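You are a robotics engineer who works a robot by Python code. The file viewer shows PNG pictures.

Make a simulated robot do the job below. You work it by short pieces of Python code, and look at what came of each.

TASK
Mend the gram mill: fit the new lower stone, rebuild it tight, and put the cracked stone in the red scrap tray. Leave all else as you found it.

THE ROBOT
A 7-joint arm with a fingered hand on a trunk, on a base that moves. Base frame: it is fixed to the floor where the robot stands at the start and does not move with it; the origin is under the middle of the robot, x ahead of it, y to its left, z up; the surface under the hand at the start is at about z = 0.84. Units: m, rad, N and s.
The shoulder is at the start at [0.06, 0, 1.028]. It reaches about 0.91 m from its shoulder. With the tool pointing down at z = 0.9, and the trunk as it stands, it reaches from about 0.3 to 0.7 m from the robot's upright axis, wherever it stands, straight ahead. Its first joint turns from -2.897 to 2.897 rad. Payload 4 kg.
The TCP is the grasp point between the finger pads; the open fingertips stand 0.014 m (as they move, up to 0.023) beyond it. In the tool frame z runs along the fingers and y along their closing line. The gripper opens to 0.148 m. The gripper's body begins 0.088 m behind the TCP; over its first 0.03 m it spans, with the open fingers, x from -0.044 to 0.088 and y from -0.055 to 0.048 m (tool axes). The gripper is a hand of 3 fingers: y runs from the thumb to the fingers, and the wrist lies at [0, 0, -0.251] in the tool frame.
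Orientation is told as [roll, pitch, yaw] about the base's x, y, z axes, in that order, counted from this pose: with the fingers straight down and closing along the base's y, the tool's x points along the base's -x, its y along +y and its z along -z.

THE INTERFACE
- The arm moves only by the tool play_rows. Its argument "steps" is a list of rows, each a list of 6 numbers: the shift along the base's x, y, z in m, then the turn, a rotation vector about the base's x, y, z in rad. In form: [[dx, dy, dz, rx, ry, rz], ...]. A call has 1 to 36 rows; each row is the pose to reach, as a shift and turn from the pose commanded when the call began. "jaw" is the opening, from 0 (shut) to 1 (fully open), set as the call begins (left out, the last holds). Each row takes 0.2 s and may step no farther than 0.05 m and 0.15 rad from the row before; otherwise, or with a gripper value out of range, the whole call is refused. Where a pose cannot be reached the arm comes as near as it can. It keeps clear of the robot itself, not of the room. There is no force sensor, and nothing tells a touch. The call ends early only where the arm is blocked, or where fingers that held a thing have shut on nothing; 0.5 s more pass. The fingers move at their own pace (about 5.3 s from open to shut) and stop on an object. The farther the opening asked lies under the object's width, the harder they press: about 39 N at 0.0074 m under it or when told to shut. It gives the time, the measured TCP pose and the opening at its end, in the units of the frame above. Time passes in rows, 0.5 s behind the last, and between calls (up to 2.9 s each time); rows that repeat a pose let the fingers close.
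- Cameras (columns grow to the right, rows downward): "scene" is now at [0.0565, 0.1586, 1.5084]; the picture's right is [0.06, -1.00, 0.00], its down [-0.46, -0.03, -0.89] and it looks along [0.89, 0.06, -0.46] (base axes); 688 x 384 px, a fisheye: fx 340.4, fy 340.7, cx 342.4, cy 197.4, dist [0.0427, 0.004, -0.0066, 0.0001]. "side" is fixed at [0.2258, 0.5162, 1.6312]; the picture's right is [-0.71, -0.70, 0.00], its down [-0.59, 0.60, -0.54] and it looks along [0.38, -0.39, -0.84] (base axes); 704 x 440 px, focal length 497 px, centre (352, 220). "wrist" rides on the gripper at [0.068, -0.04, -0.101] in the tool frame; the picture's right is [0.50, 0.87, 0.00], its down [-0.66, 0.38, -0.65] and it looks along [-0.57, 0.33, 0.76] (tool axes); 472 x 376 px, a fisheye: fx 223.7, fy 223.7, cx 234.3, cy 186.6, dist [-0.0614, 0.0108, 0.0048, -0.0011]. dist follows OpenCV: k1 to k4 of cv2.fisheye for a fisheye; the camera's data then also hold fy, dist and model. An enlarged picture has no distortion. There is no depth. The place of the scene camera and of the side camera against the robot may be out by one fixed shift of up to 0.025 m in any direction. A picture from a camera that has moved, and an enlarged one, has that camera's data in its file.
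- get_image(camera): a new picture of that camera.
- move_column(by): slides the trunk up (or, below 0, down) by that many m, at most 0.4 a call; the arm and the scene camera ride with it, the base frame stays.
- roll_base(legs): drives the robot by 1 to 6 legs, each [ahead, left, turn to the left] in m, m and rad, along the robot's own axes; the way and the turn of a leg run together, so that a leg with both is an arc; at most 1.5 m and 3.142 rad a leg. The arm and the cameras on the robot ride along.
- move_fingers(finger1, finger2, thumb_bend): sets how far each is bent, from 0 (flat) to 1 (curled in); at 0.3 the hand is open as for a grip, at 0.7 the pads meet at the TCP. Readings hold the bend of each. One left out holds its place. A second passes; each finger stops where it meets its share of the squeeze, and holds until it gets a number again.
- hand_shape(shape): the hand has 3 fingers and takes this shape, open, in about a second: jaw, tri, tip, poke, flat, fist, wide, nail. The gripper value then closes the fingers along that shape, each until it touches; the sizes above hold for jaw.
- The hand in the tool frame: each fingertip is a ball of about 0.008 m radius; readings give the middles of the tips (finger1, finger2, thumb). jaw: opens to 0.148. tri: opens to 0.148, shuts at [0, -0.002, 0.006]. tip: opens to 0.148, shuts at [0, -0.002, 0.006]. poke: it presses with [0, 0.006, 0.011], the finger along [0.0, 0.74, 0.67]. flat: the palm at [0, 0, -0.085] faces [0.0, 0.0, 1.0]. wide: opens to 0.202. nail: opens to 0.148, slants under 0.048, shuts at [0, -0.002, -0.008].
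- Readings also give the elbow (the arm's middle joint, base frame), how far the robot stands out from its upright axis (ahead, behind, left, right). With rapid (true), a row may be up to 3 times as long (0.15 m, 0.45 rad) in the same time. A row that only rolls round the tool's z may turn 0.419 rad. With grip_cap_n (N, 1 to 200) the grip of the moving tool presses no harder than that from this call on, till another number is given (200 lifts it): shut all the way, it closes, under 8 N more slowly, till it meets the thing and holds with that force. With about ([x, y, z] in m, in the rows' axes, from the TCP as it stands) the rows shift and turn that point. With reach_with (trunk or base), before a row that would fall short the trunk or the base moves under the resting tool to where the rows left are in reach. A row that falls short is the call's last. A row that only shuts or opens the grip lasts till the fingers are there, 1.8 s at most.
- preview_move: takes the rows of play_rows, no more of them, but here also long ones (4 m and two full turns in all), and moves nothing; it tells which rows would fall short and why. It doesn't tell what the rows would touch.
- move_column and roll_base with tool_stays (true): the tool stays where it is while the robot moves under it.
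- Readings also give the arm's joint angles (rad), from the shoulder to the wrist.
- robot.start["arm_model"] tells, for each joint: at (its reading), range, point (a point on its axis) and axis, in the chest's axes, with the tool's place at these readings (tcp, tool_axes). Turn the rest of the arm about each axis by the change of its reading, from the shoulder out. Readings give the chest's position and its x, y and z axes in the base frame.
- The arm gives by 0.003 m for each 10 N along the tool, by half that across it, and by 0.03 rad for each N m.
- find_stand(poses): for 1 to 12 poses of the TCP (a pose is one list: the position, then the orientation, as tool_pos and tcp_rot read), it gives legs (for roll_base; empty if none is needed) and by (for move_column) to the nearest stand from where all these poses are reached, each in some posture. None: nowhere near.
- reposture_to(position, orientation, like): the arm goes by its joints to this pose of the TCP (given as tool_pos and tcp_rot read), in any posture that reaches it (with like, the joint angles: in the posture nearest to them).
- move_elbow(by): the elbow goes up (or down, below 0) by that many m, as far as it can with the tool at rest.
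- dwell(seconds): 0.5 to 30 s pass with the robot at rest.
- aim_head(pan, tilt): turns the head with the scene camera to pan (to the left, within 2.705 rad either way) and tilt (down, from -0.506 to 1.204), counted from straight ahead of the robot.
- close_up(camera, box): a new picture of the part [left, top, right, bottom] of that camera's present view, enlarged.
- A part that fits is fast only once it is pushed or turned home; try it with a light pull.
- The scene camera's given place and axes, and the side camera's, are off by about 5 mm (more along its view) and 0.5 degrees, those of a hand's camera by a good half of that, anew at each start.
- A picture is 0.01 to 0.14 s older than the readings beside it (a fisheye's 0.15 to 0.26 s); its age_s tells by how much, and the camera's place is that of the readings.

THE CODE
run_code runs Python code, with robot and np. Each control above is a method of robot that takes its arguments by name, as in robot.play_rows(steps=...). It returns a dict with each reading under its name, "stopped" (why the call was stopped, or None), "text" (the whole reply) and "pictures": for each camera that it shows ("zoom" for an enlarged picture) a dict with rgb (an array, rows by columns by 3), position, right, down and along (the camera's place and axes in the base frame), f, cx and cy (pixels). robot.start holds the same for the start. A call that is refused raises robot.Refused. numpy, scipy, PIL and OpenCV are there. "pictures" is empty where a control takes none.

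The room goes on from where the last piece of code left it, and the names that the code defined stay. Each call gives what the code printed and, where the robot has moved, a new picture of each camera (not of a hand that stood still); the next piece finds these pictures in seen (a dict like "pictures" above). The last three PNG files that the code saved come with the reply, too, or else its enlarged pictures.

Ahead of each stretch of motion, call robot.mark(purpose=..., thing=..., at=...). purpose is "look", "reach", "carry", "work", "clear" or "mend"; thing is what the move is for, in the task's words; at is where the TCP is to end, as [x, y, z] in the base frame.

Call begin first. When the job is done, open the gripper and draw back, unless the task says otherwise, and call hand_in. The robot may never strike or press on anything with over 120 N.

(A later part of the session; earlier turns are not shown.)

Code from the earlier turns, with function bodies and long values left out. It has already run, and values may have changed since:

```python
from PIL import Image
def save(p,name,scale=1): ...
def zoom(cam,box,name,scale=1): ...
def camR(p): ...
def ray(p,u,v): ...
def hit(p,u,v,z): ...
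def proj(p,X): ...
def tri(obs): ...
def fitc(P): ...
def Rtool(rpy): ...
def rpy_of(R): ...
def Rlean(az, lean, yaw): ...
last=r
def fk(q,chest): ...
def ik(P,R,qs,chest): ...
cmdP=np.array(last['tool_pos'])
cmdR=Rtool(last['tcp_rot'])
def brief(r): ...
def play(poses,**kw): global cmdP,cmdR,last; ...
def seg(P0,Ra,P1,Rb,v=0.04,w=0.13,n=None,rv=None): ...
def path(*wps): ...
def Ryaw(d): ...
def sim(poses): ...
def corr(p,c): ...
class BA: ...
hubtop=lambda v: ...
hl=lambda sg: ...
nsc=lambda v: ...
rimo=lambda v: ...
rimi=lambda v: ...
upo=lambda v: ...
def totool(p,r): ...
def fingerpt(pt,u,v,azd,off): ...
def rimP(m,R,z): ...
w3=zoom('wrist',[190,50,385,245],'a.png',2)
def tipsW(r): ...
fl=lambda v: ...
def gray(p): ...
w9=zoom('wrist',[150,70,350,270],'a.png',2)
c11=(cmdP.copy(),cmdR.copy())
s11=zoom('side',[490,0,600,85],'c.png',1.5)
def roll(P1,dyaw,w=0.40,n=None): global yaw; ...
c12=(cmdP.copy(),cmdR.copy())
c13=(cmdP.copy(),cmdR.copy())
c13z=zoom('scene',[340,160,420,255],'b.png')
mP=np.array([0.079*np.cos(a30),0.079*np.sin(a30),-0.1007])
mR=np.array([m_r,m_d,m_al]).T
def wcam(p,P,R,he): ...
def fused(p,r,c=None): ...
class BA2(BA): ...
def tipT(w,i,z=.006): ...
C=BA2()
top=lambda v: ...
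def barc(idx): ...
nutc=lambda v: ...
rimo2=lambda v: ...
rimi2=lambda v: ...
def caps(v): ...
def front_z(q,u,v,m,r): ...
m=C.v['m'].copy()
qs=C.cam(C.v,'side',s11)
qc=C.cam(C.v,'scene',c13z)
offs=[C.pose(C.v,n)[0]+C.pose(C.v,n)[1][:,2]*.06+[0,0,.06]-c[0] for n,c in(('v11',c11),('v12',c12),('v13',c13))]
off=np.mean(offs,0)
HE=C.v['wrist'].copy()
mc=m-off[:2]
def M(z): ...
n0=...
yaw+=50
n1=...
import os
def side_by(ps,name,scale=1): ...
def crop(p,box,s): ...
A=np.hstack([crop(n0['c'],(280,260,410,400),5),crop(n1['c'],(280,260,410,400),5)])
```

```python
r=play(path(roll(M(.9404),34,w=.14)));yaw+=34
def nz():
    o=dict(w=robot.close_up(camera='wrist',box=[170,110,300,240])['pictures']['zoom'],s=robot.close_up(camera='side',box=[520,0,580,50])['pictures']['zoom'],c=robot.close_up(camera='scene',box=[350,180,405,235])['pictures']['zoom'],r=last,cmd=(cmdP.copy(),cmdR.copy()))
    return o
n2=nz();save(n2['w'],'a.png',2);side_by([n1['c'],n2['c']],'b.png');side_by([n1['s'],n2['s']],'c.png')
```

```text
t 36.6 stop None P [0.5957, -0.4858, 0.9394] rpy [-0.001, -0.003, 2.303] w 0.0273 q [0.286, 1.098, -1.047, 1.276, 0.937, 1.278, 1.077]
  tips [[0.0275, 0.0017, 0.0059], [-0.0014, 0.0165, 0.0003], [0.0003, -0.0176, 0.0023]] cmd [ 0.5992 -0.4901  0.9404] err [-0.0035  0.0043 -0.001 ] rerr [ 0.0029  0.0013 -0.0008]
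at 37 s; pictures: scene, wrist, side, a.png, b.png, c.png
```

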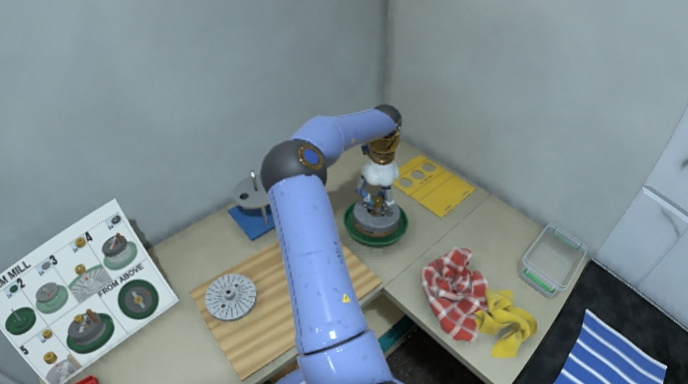

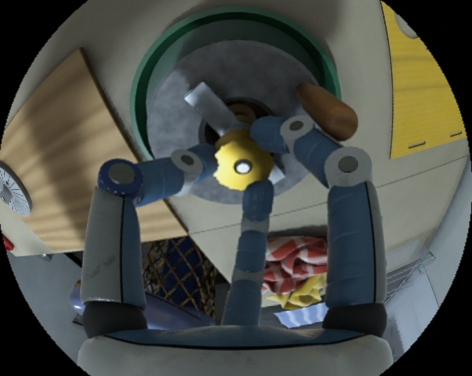

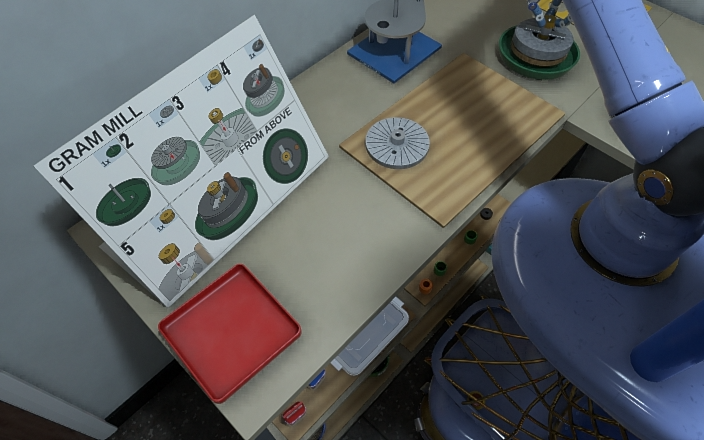

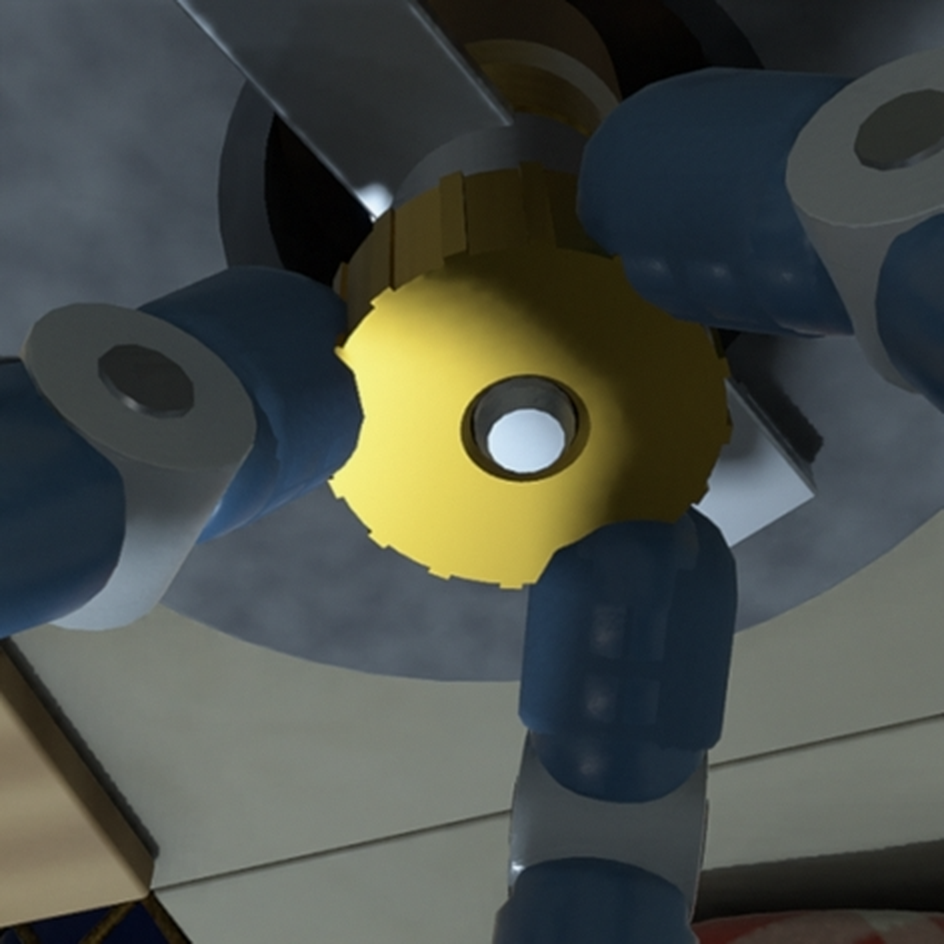

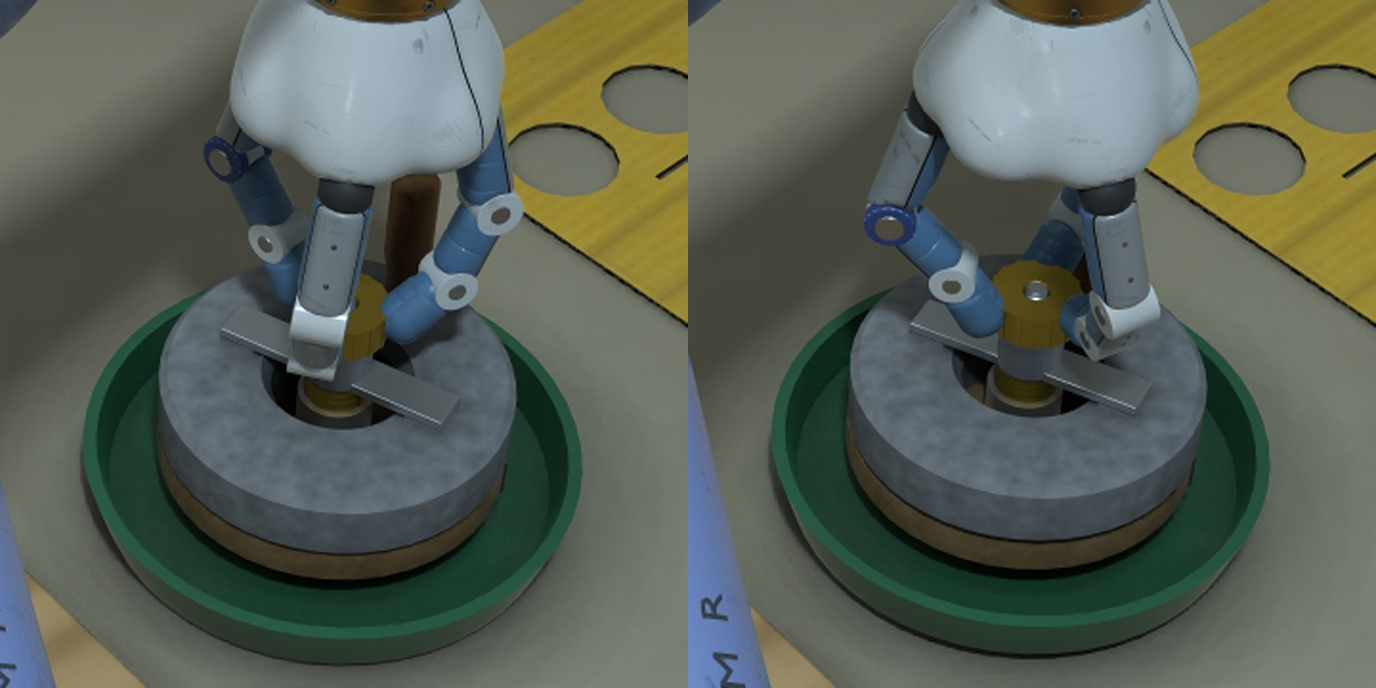

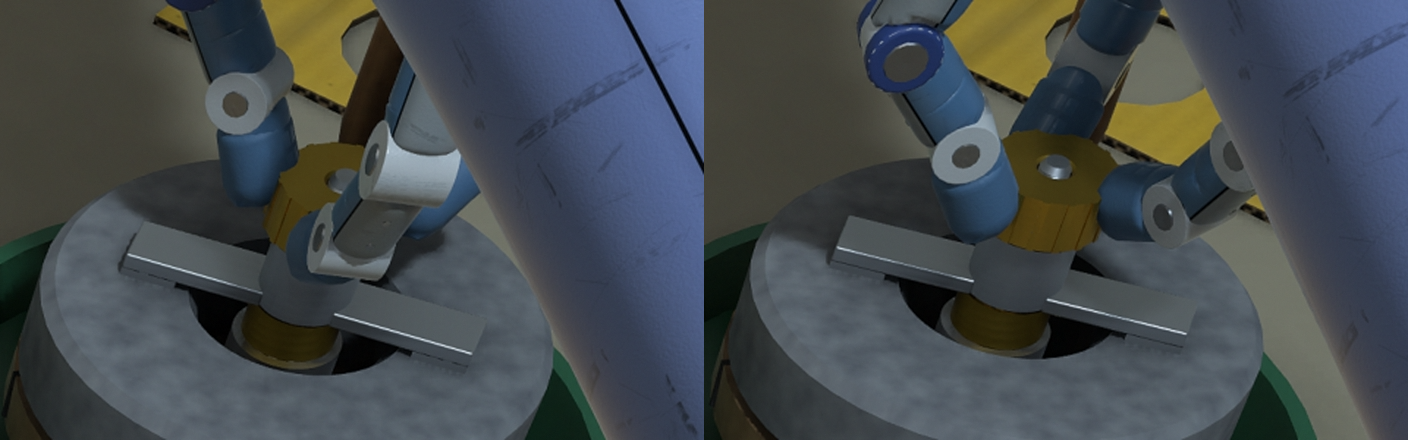

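```python
robot.mark(purpose="mend",thing="gram mill (free the finger from the handle)",at=[.6,-.49,.94])
r=play(path(roll(M(.9402),-30,n=6)));yaw-=30
n3=nz()
r=play([(cmdP,cmdR)],jaw=0.038/0.148)
n4=nz();save(n4['w'],'a.png',2);side_by([n0['c'],n4['c']],'b.png');side_by([n1['s'],n4['s']],'c.png')
```

```text
t 38.2 stop None P [0.5995, -0.4843, 0.9403] rpy [0.0, -0.004, 1.792] w 0.0273 q [0.262, 1.145, -1.122, 1.269, 1.012, 1.321, 1.566]
  tips [[0.0275, 0.0017, 0.0059], [-0.0014, 0.0165, 0.0003], [0.0003, -0.0176, 0.0023]] cmd [ 0.5992 -0.4901  0.9402] err [0.0003 0.0058 0.0001] rerr [0.0039 0.0009 0.0118]
t 39.4 stop None P [0.5994, -0.4916, 0.9399] rpy [0.0, -0.005, 1.779] w 0.0383 q [0.274, 1.15, -1.122, 1.253, 1.014, 1.323, 1.576]
  tips [[0.0307, 0.0043, 0.0061], [-0.0045, 0.0208, -0.0003], [-0.0006, -0.0236, 0.0031]] cmd [ 0.5992 -0.4901  0.9402] err [ 0.0002 -0.0015 -0.0003] rerr [ 0.0049  0.001  -0.0012]
at 39 s; pictures: scene, wrist, side, a.png, b.png, c.png
```

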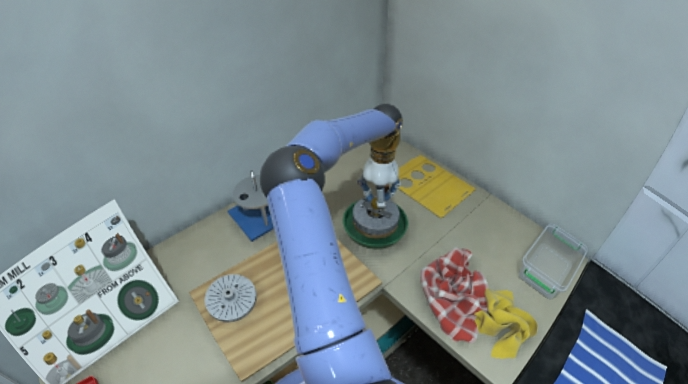

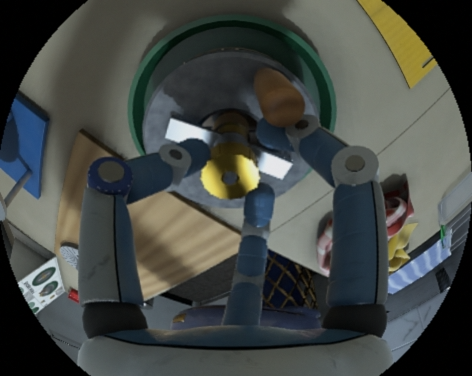

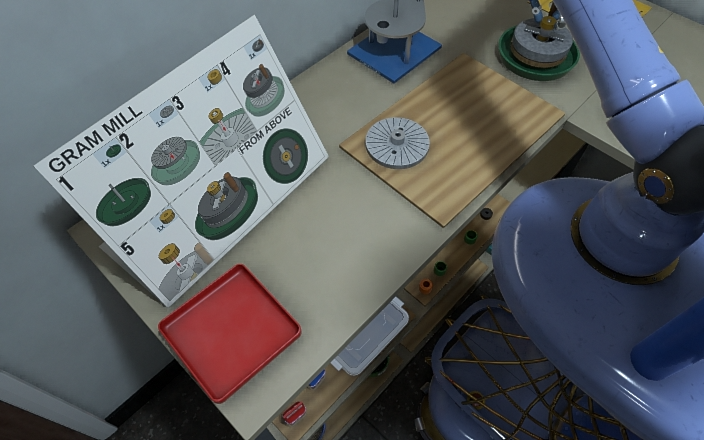

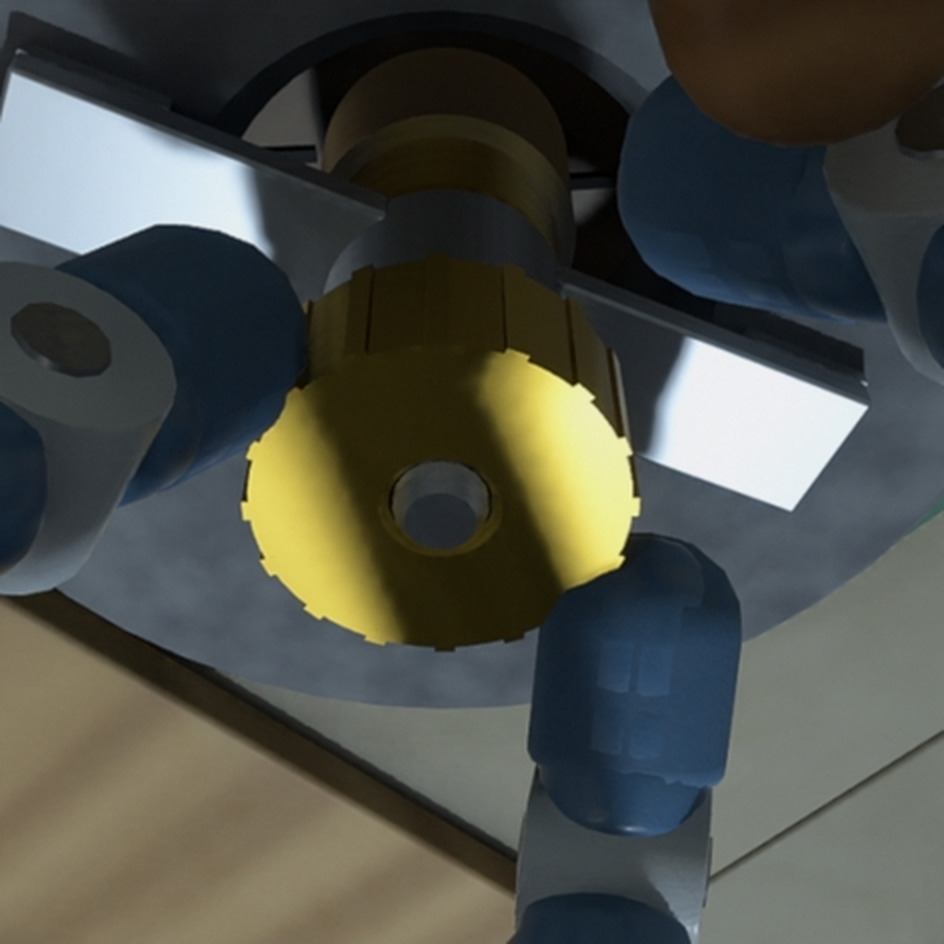

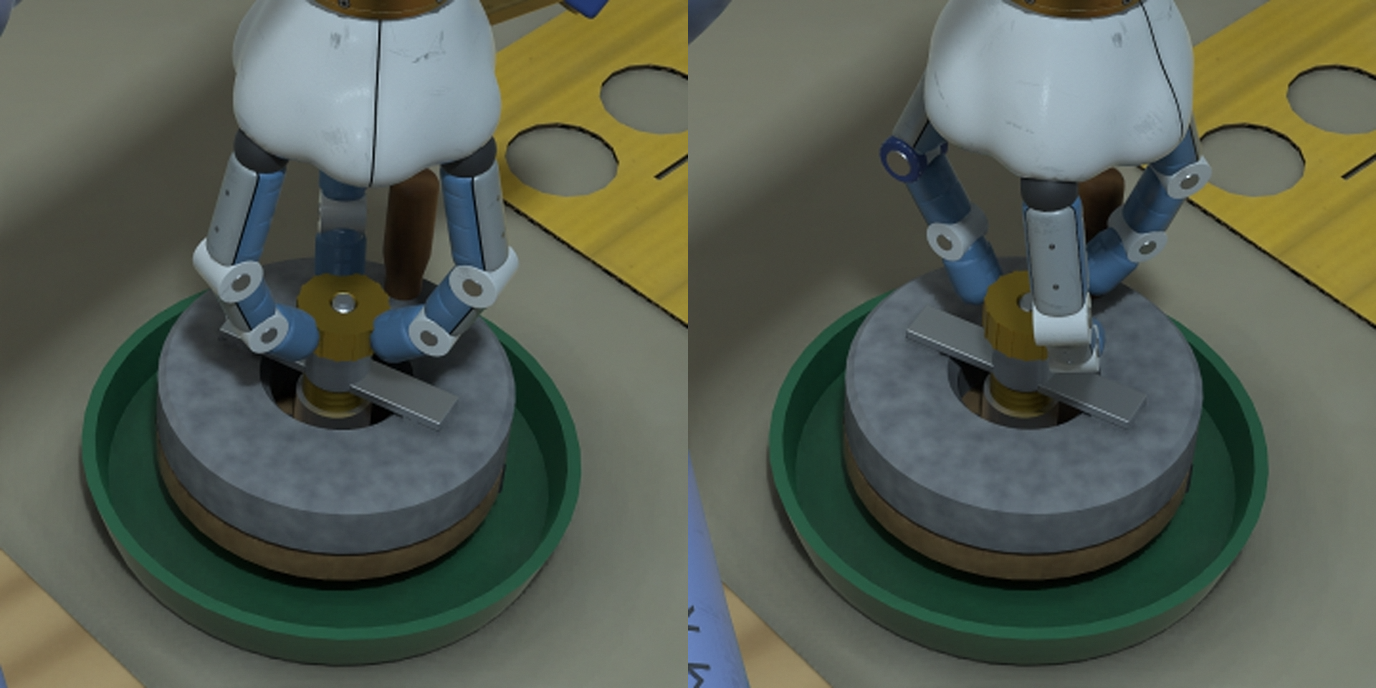

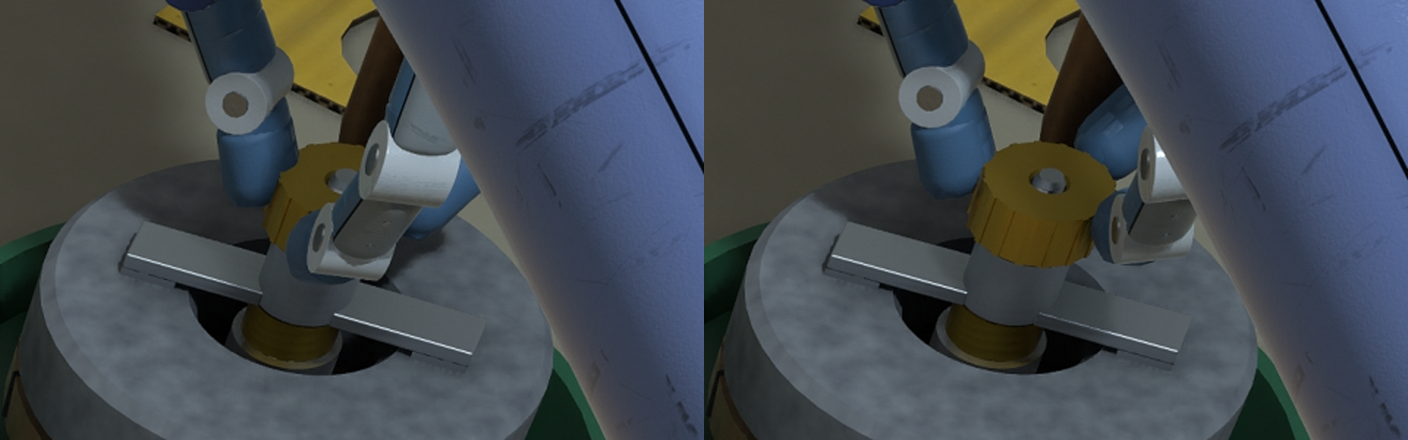

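```python
r=play(path(roll(M(.944),-15,n=2),roll(M(.960),-24,n=3)) if False else path((M(.944),Ryaw(yaw-15),dict(n=2)),(M(.960),Ryaw(yaw-39),dict(n=3))),jaw=0.055/0.148);yaw-=39
print(r['bend'],yaw)
n5=nz();save(n5['w'],'a.png',2);side_by([n0['c'],n5['c']],'b.png')
```

```text
t 40.8 stop None P [0.6005, -0.4898, 0.96] rpy [-0.003, -0.003, 1.097] w 0.0549 q [0.246, 1.169, -1.225, 1.241, 1.075, 1.403, 2.244]
  tips [[0.0306, 0.0184, 0.0059], [-0.0313, 0.0181, 0.0063], [0.0001, -0.036, 0.0053]] cmd [ 0.5992 -0.4901  0.96  ] err [0.0013 0.0003 0.    ] rerr [ 0.0013 -0.004  -0.0026]
[0.55, 0.55, 0.55] -297.0
at 41 s; pictures: scene, wrist, side, a.png, b.png
```

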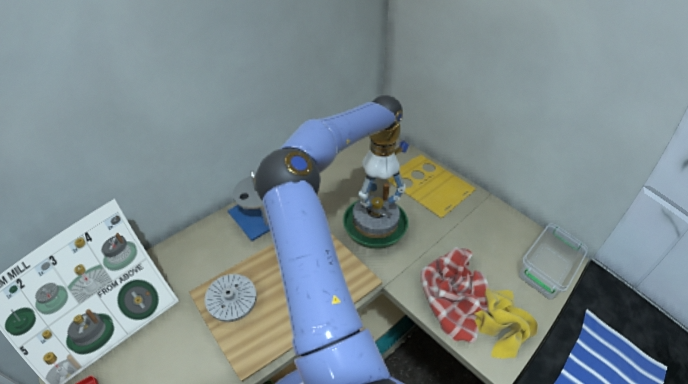

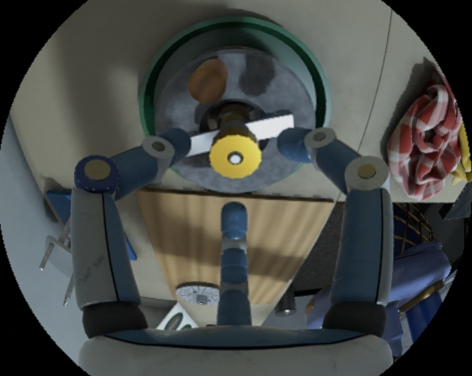

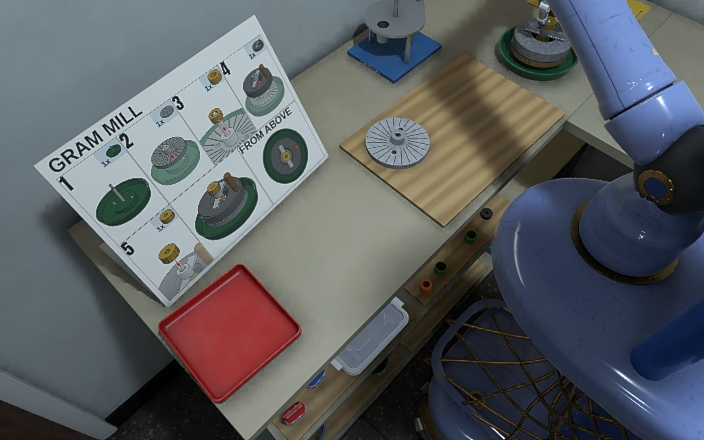

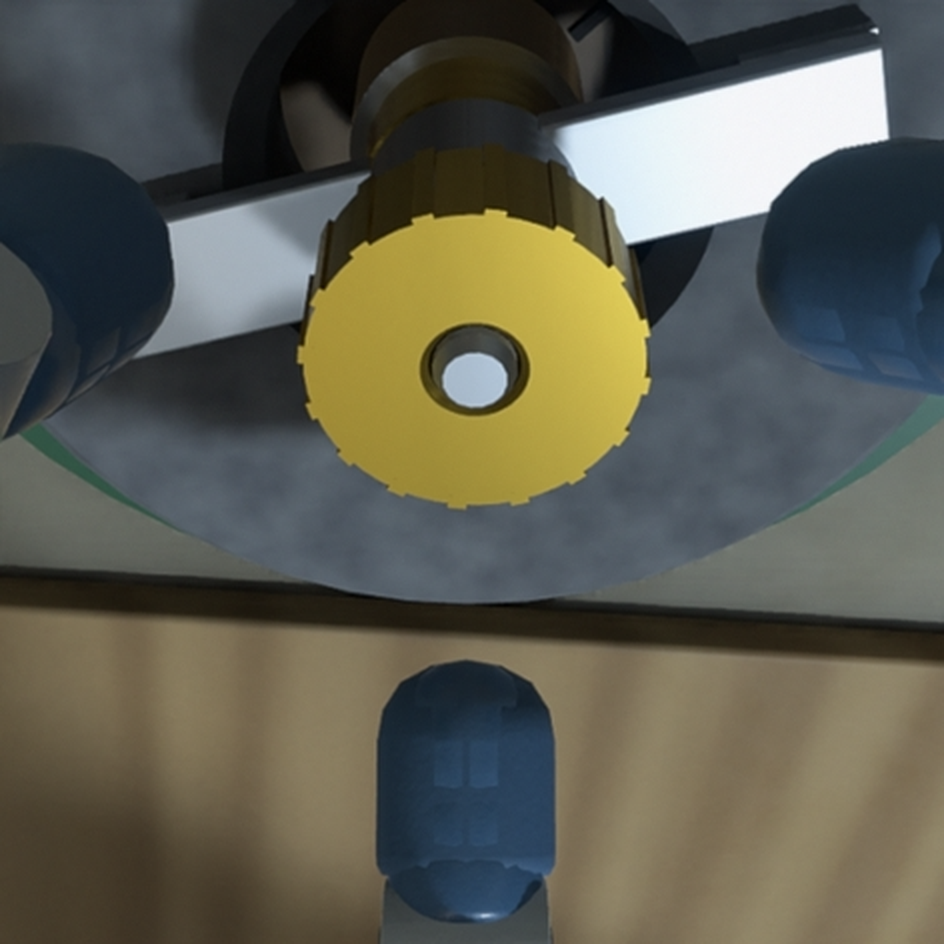

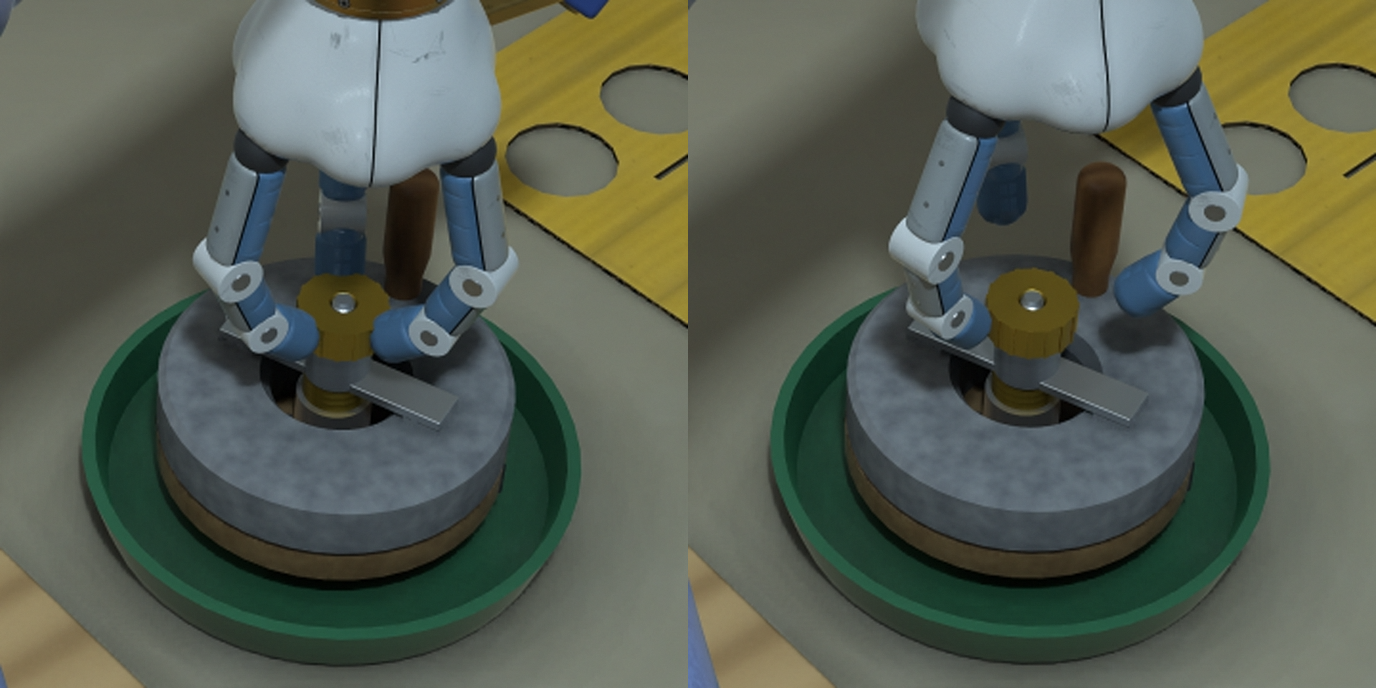

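```python
ZT=0.9423
def wq(p,r=None,c=None):
    if r is None:
        Rc=camR(p);U,_,Vt=np.linalg.svd(Rc);R=U@Vt@mR.T;P=np.array(p['position'])-R@mP
    else: P,R=fused(p,r,(c[0]+off,c[1]) if c else None)
    return wcam(p,P,R,HE)
def axis_z(q,u,v,mxy):
    o,d=ray(q,u,v);t=d[:2]@(mxy-o[:2])/(d[:2]@d[:2]);return o[2]+t*d[2]
def nut_h(p,a,b,sc=2):
    q=wq(p);X=hit(q,a[0]/sc,a[1]/sc,ZT);return X[:2],round(axis_z(q,b[0]/sc,b[1]/sc,X[:2]),5)
print(nut_h(n0['w'],(460.7,503.2),(461,488.1)),nut_h(n1['w'],(466,509.2),(467,494.7)),nut_h(n5['w'],(475,380),(475,370)))
Image.fromarray(crop(n5['w'],(195,145,280,225),8)).save('a.png')
qc=C.cam(C.v,'scene',n5['c'])
hd=C.v['hd'][:2]
print('handle top',axis_z(qc,1102-688,172,hd),'width',np.linalg.norm(hit(qc,1075-688,200,.945)-hit(qc,1125-688,204,.945)))
pt=wcam(n0['w'],np.zeros(3),np.eye(3),HE)
print('distal joint n0',fingerpt(pt,883/2,285/2,30,.0103),fingerpt(pt,111/2,355/2,-90,.0103))
pt=wcam(w3,np.zeros(3),np.eye(3),HE)
print('w=.028',fingerpt(pt,386/2,556/2,30,.0103),fingerpt(pt,582/2,654/2,30,.0115))
pt=wcam(w9,np.zeros(3),np.eye(3),HE)
print('w=.003',fingerpt(pt,527/2,463/2,30,.0103),fingerpt(pt,713/2,565/2,30,.0115))
```

```text
(array([ 0.6006, -0.4888]), np.float64(0.94026)) (array([ 0.6004, -0.4874]), np.float64(0.94037)) (array([ 0.6007, -0.4876]), np.float64(0.94061))
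handle top 0.9620921418689196 width 0.01831442834837316
distal joint n0 [ 0.037  -0.0142] [ 0.032  -0.0192]
w=.028 [ 0.0376 -0.0138] [ 0.05   -0.0444]
w=.003 [ 0.0254 -0.0165] [ 0.0393 -0.0442]
at 41 s; pictures: a.png
```

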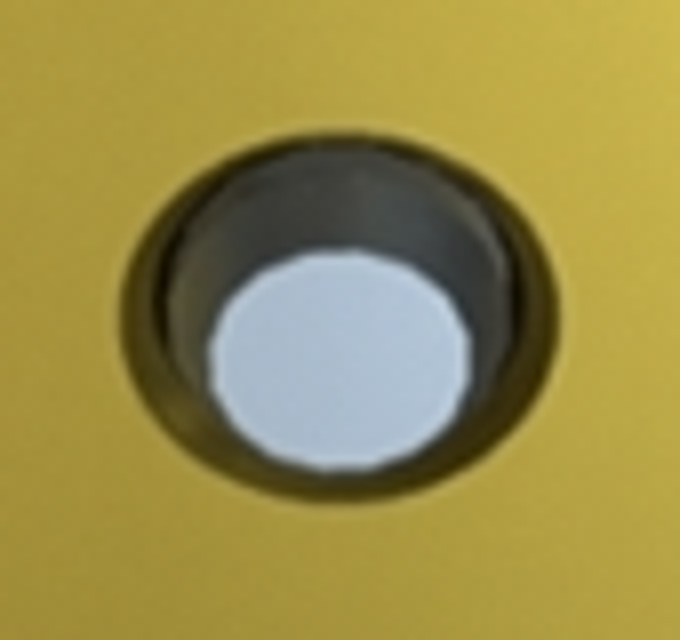

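```python
mc=np.array([0.5993,-0.4892])
robot.mark(purpose="reach",thing="nut of the gram mill",at=[.6,-.489,.951])
r=play(path((M(.959),Ryaw(-336),dict(n=8)),(M(.9505),None,dict(n=2))),jaw=0.014/0.148,grip_cap_n=12);yaw=-336.
n6=nz()
robot.mark(purpose="work",thing="nut of the gram mill (unscrew)",at=[.6,-.489,.952])
r=play(path(roll(cmdP,120,w=.3)));yaw+=120
n7=nz();side_by([n6['w'],n7['w']],'a.png',1.6);side_by([n6['c'],n7['c']],'b.png')
```

```text
t 43.1 stop None P [0.6, -0.4891, 0.954] rpy [-0.003, -0.005, 0.417] w 0.015 q [0.23, 1.223, -1.293, 1.25, 1.155, 1.433, 2.894]
  tips [[0.0127, 0.0076, 0.0054], [-0.0133, 0.0075, 0.0067], [0.0003, -0.015, 0.0057]] cmd [ 0.5993 -0.4892  0.9505] err [0.0007 0.0001 0.0035] rerr [-0.0007 -0.0058 -0.0019]
t 44.9 stop None P [0.6, -0.489, 0.9545] rpy [0.003, 0.003, 2.508] w 0.0149 q [0.295, 1.073, -1.037, 1.251, 0.904, 1.288, 0.895]
  tips [[0.0125, 0.0084, 0.0058], [-0.0115, 0.0089, 0.0065], [0.0003, -0.015, 0.0057]] cmd [ 0.5993 -0.4892  0.9505] err [0.0007 0.0002 0.004 ] rerr [-0.0042 -0.0007 -0.0053]
at 45 s; pictures: scene, wrist, side, a.png, b.png
```

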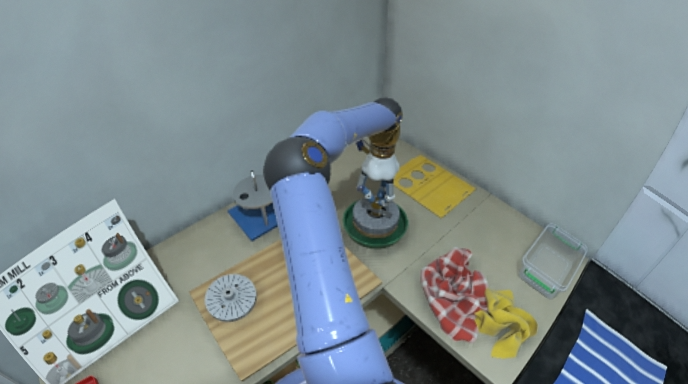

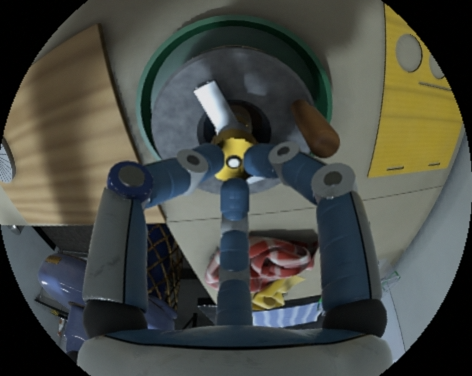

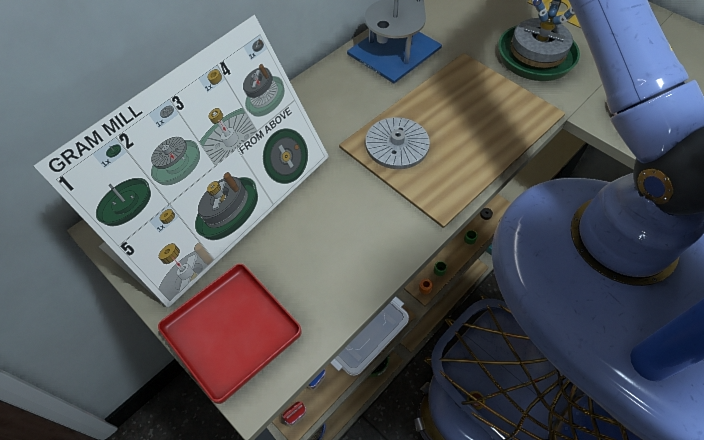

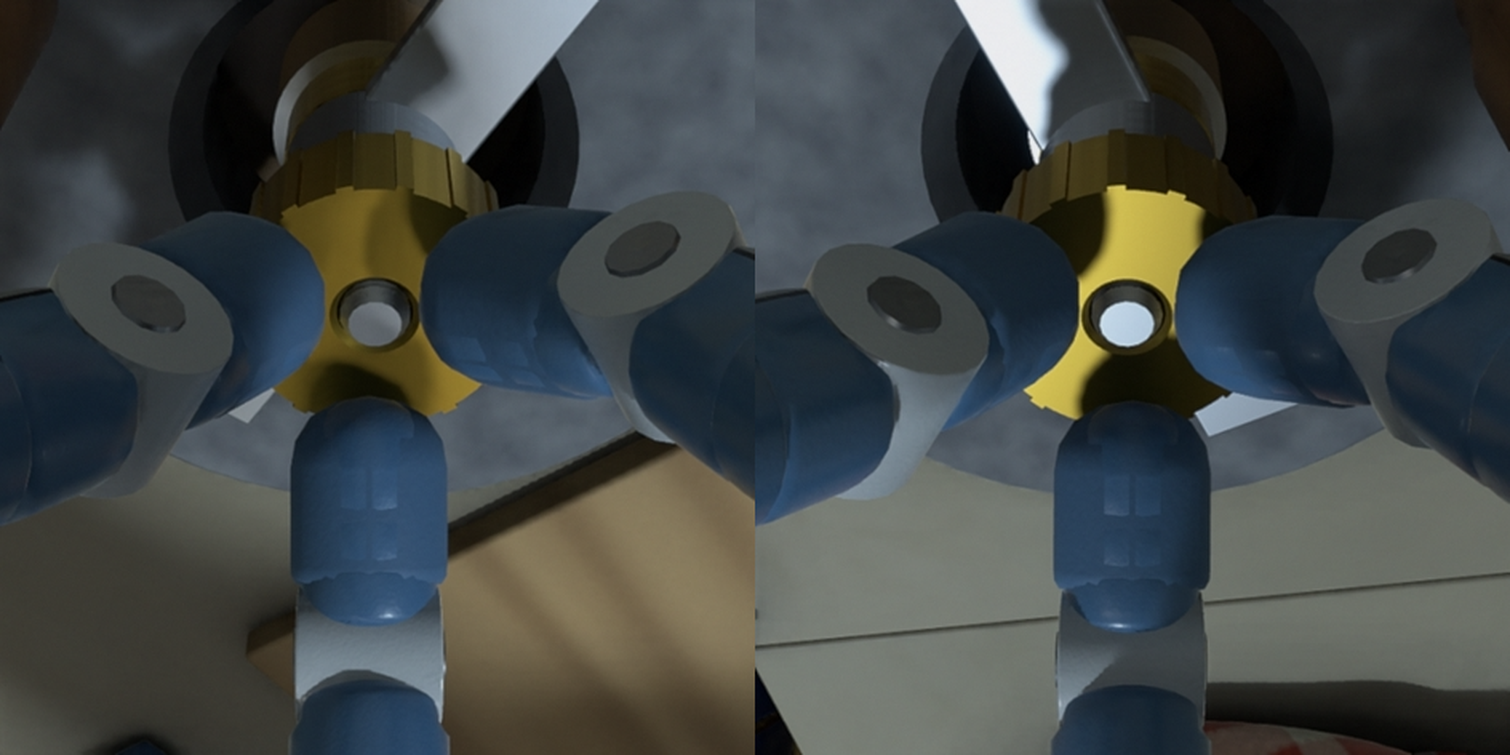

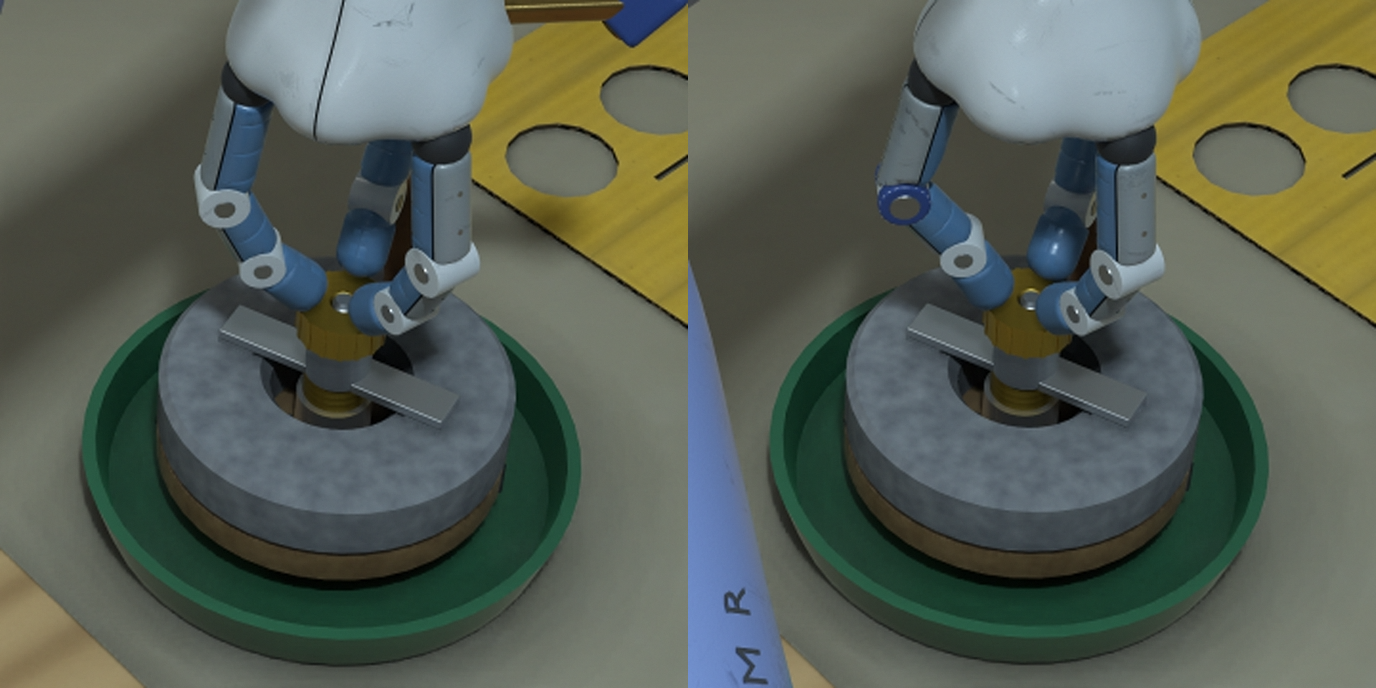

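```python
r=play(path(roll(cmdP,258,w=.33)));yaw+=258
n8=nz()
Image.fromarray(np.hstack([crop(n['w'],(195,160,275,240),6) for n in (n6,n7,n8)])).save('c.png')
side_by([n7['w'],n8['w']],'a.png',1.6);side_by([n6['s'],n8['s']],'b.png')
print(r["joints allow a turn about the tool's z of"])
```

```text
t 48.2 stop None P [0.6008, -0.4887, 0.9549] rpy [-0.003, 0.002, 0.726] w 0.0153 q [0.944, 0.834, 0.218, 1.25, -0.185, 1.073, -3.002]
  tips [[0.0117, 0.007, 0.0059], [-0.0136, 0.007, 0.0058], [-0.0001, -0.0151, 0.0048]] cmd [ 0.5993 -0.4892  0.9505] err [0.0015 0.0005 0.0044] rerr [-0.0036 -0.0005 -0.007 ]
[6.283, -0.349]
at 48 s; pictures: scene, wrist, side, c.png, a.png, b.png
```

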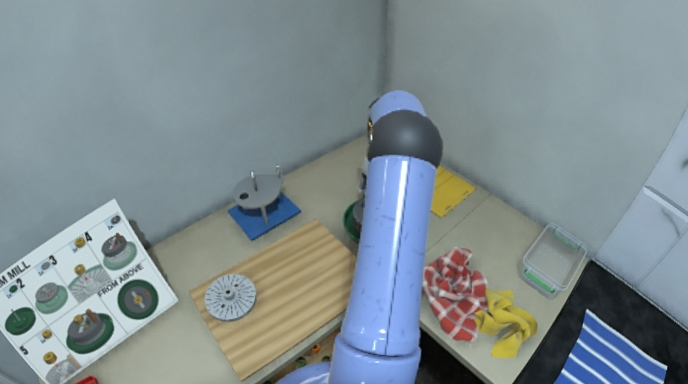

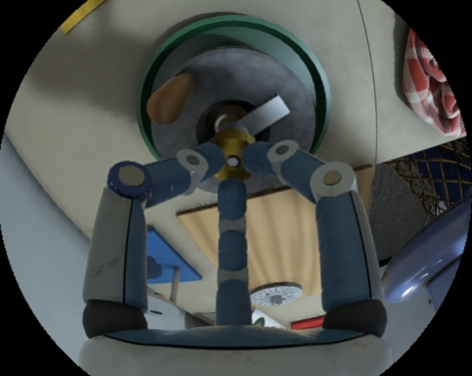

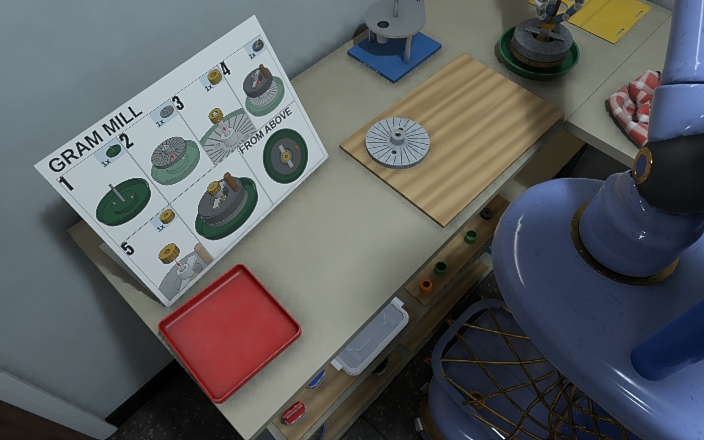

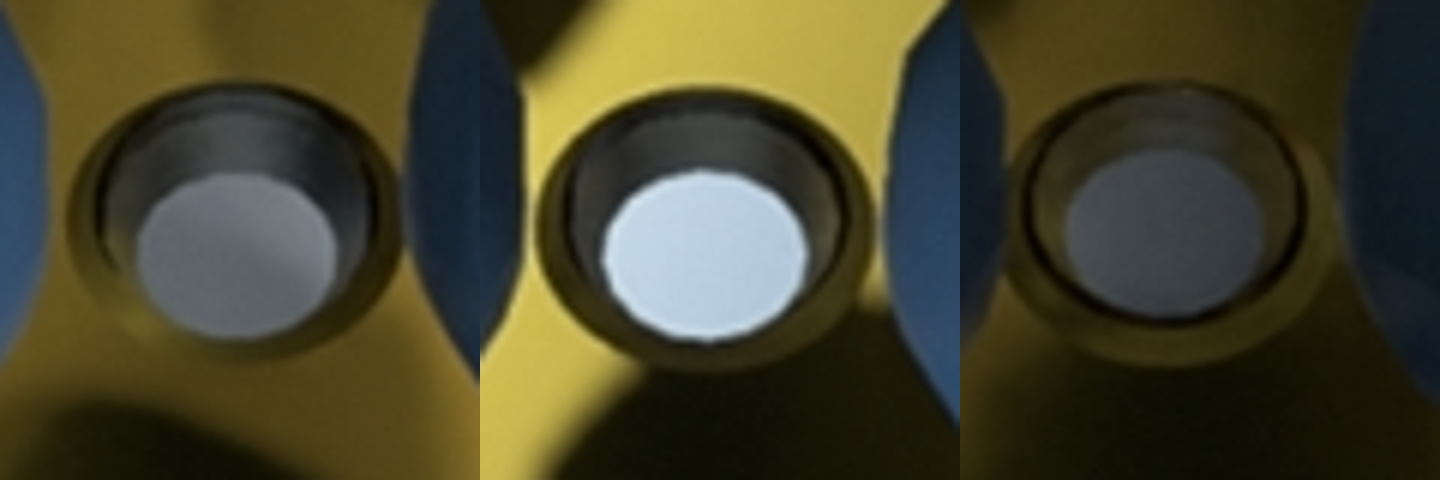

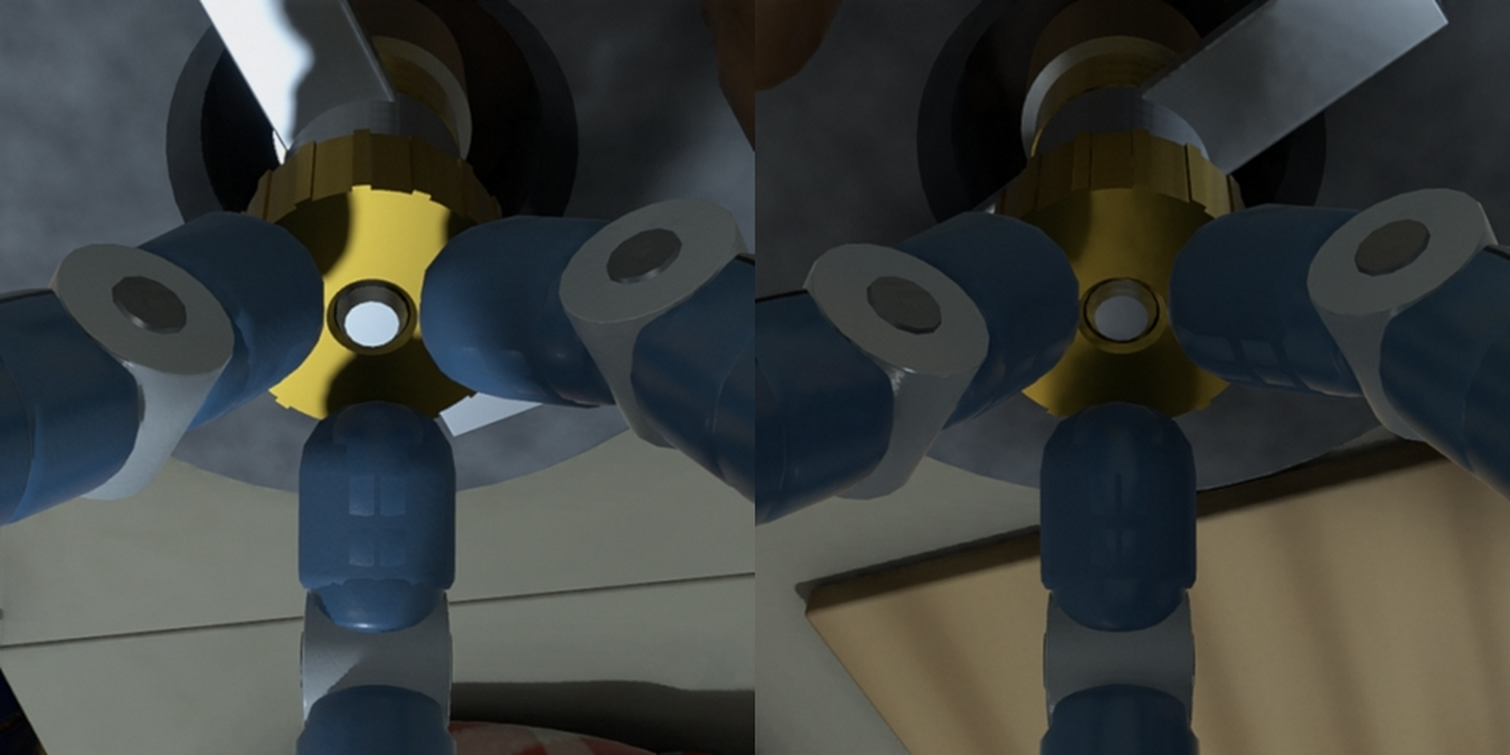

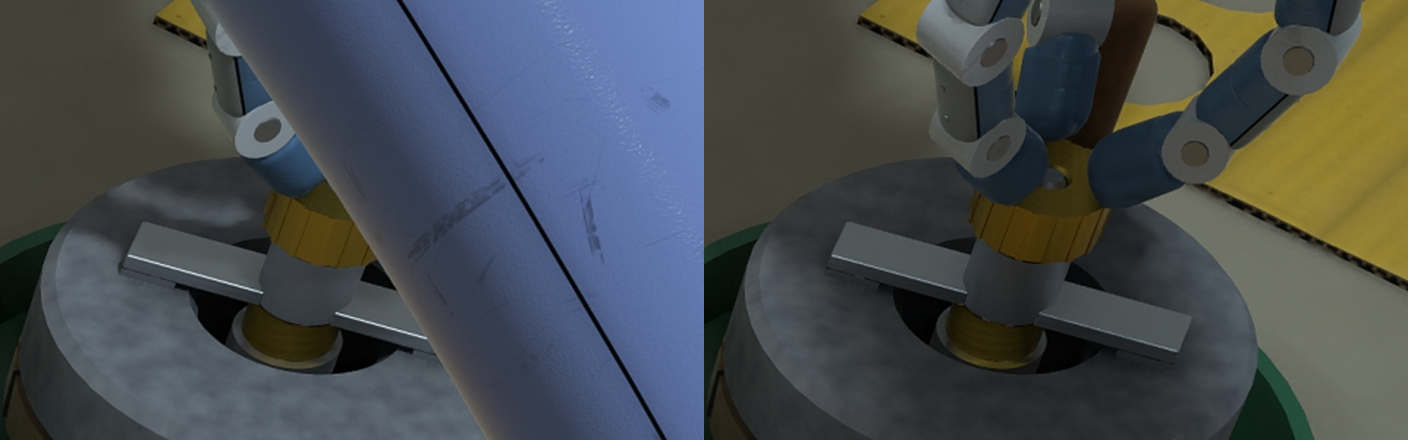

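```python
def spin_stroke(znut,y0,y1,press=0.0035,w=.41,wb=.41):
    # lift off, wind the wrist to y0, set the tips on the nut's top face, roll to y1
    global yaw
    zt=znut+0.0135
    ps=seg(cmdP,cmdR,M(zt+0.004),cmdR,n=1)
    if abs(y0-yaw)>1e-6: ps+=seg(*ps[-1],ps[-1][0],None,rv=[0,0,np.radians(y0-yaw)],w=wb)
    ps+=seg(*ps[-1],M(zt-press),ps[-1][1],n=1)
    ps+=seg(*ps[-1],ps[-1][0],None,rv=[0,0,np.radians(y1-y0)],w=w)
    r=play(ps);yaw=y1;return r
zn=0.9419;logs=[n8]
for k in range(2):
    r=spin_stroke(zn,-336,42);zn+=0.0013
    logs.append(nz())
    if r['stopped']:break
Image.fromarray(np.hstack([crop(n['w'],(195,160,275,240),6) for n in logs[-3:]])).save('c.png')
side_by([l['w'] for l in logs[-2:]],'a.png',1.6);side_by([l['s'] for l in logs[-2:]],'b.png')
```

```text
t 56.0 stop None P [0.6003, -0.4871, 0.9566] rpy [0.002, 0.001, 0.73] w 0.0152 q [0.991, 0.846, 0.304, 1.243, -0.255, 1.093, -2.964]
  tips [[0.0121, 0.0071, 0.005], [-0.0118, 0.0073, 0.0053], [0.0002, -0.0148, 0.0056]] cmd [ 0.5993 -0.4892  0.9519] err [0.001  0.0021 0.0047] rerr [ 0.0008  0.0021 -0.003 ]
t 63.7 stop None P [0.6002, -0.4883, 0.9566] rpy [-0.001, -0.002, 0.727] w 0.0142 q [1.009, 0.845, 0.335, 1.246, -0.278, 1.094, -2.948]
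  tips [[0.0121, 0.0071, 0.005], [-0.0122, 0.0076, 0.0055], [0.0003, -0.0153, 0.0063]] cmd [ 0.5993 -0.4892  0.9532] err [0.0009 0.0009 0.0034] rerr [ 0.0006 -0.0022 -0.006 ]
at 64 s; pictures: scene, wrist, side, c.png, a.png, b.png
```

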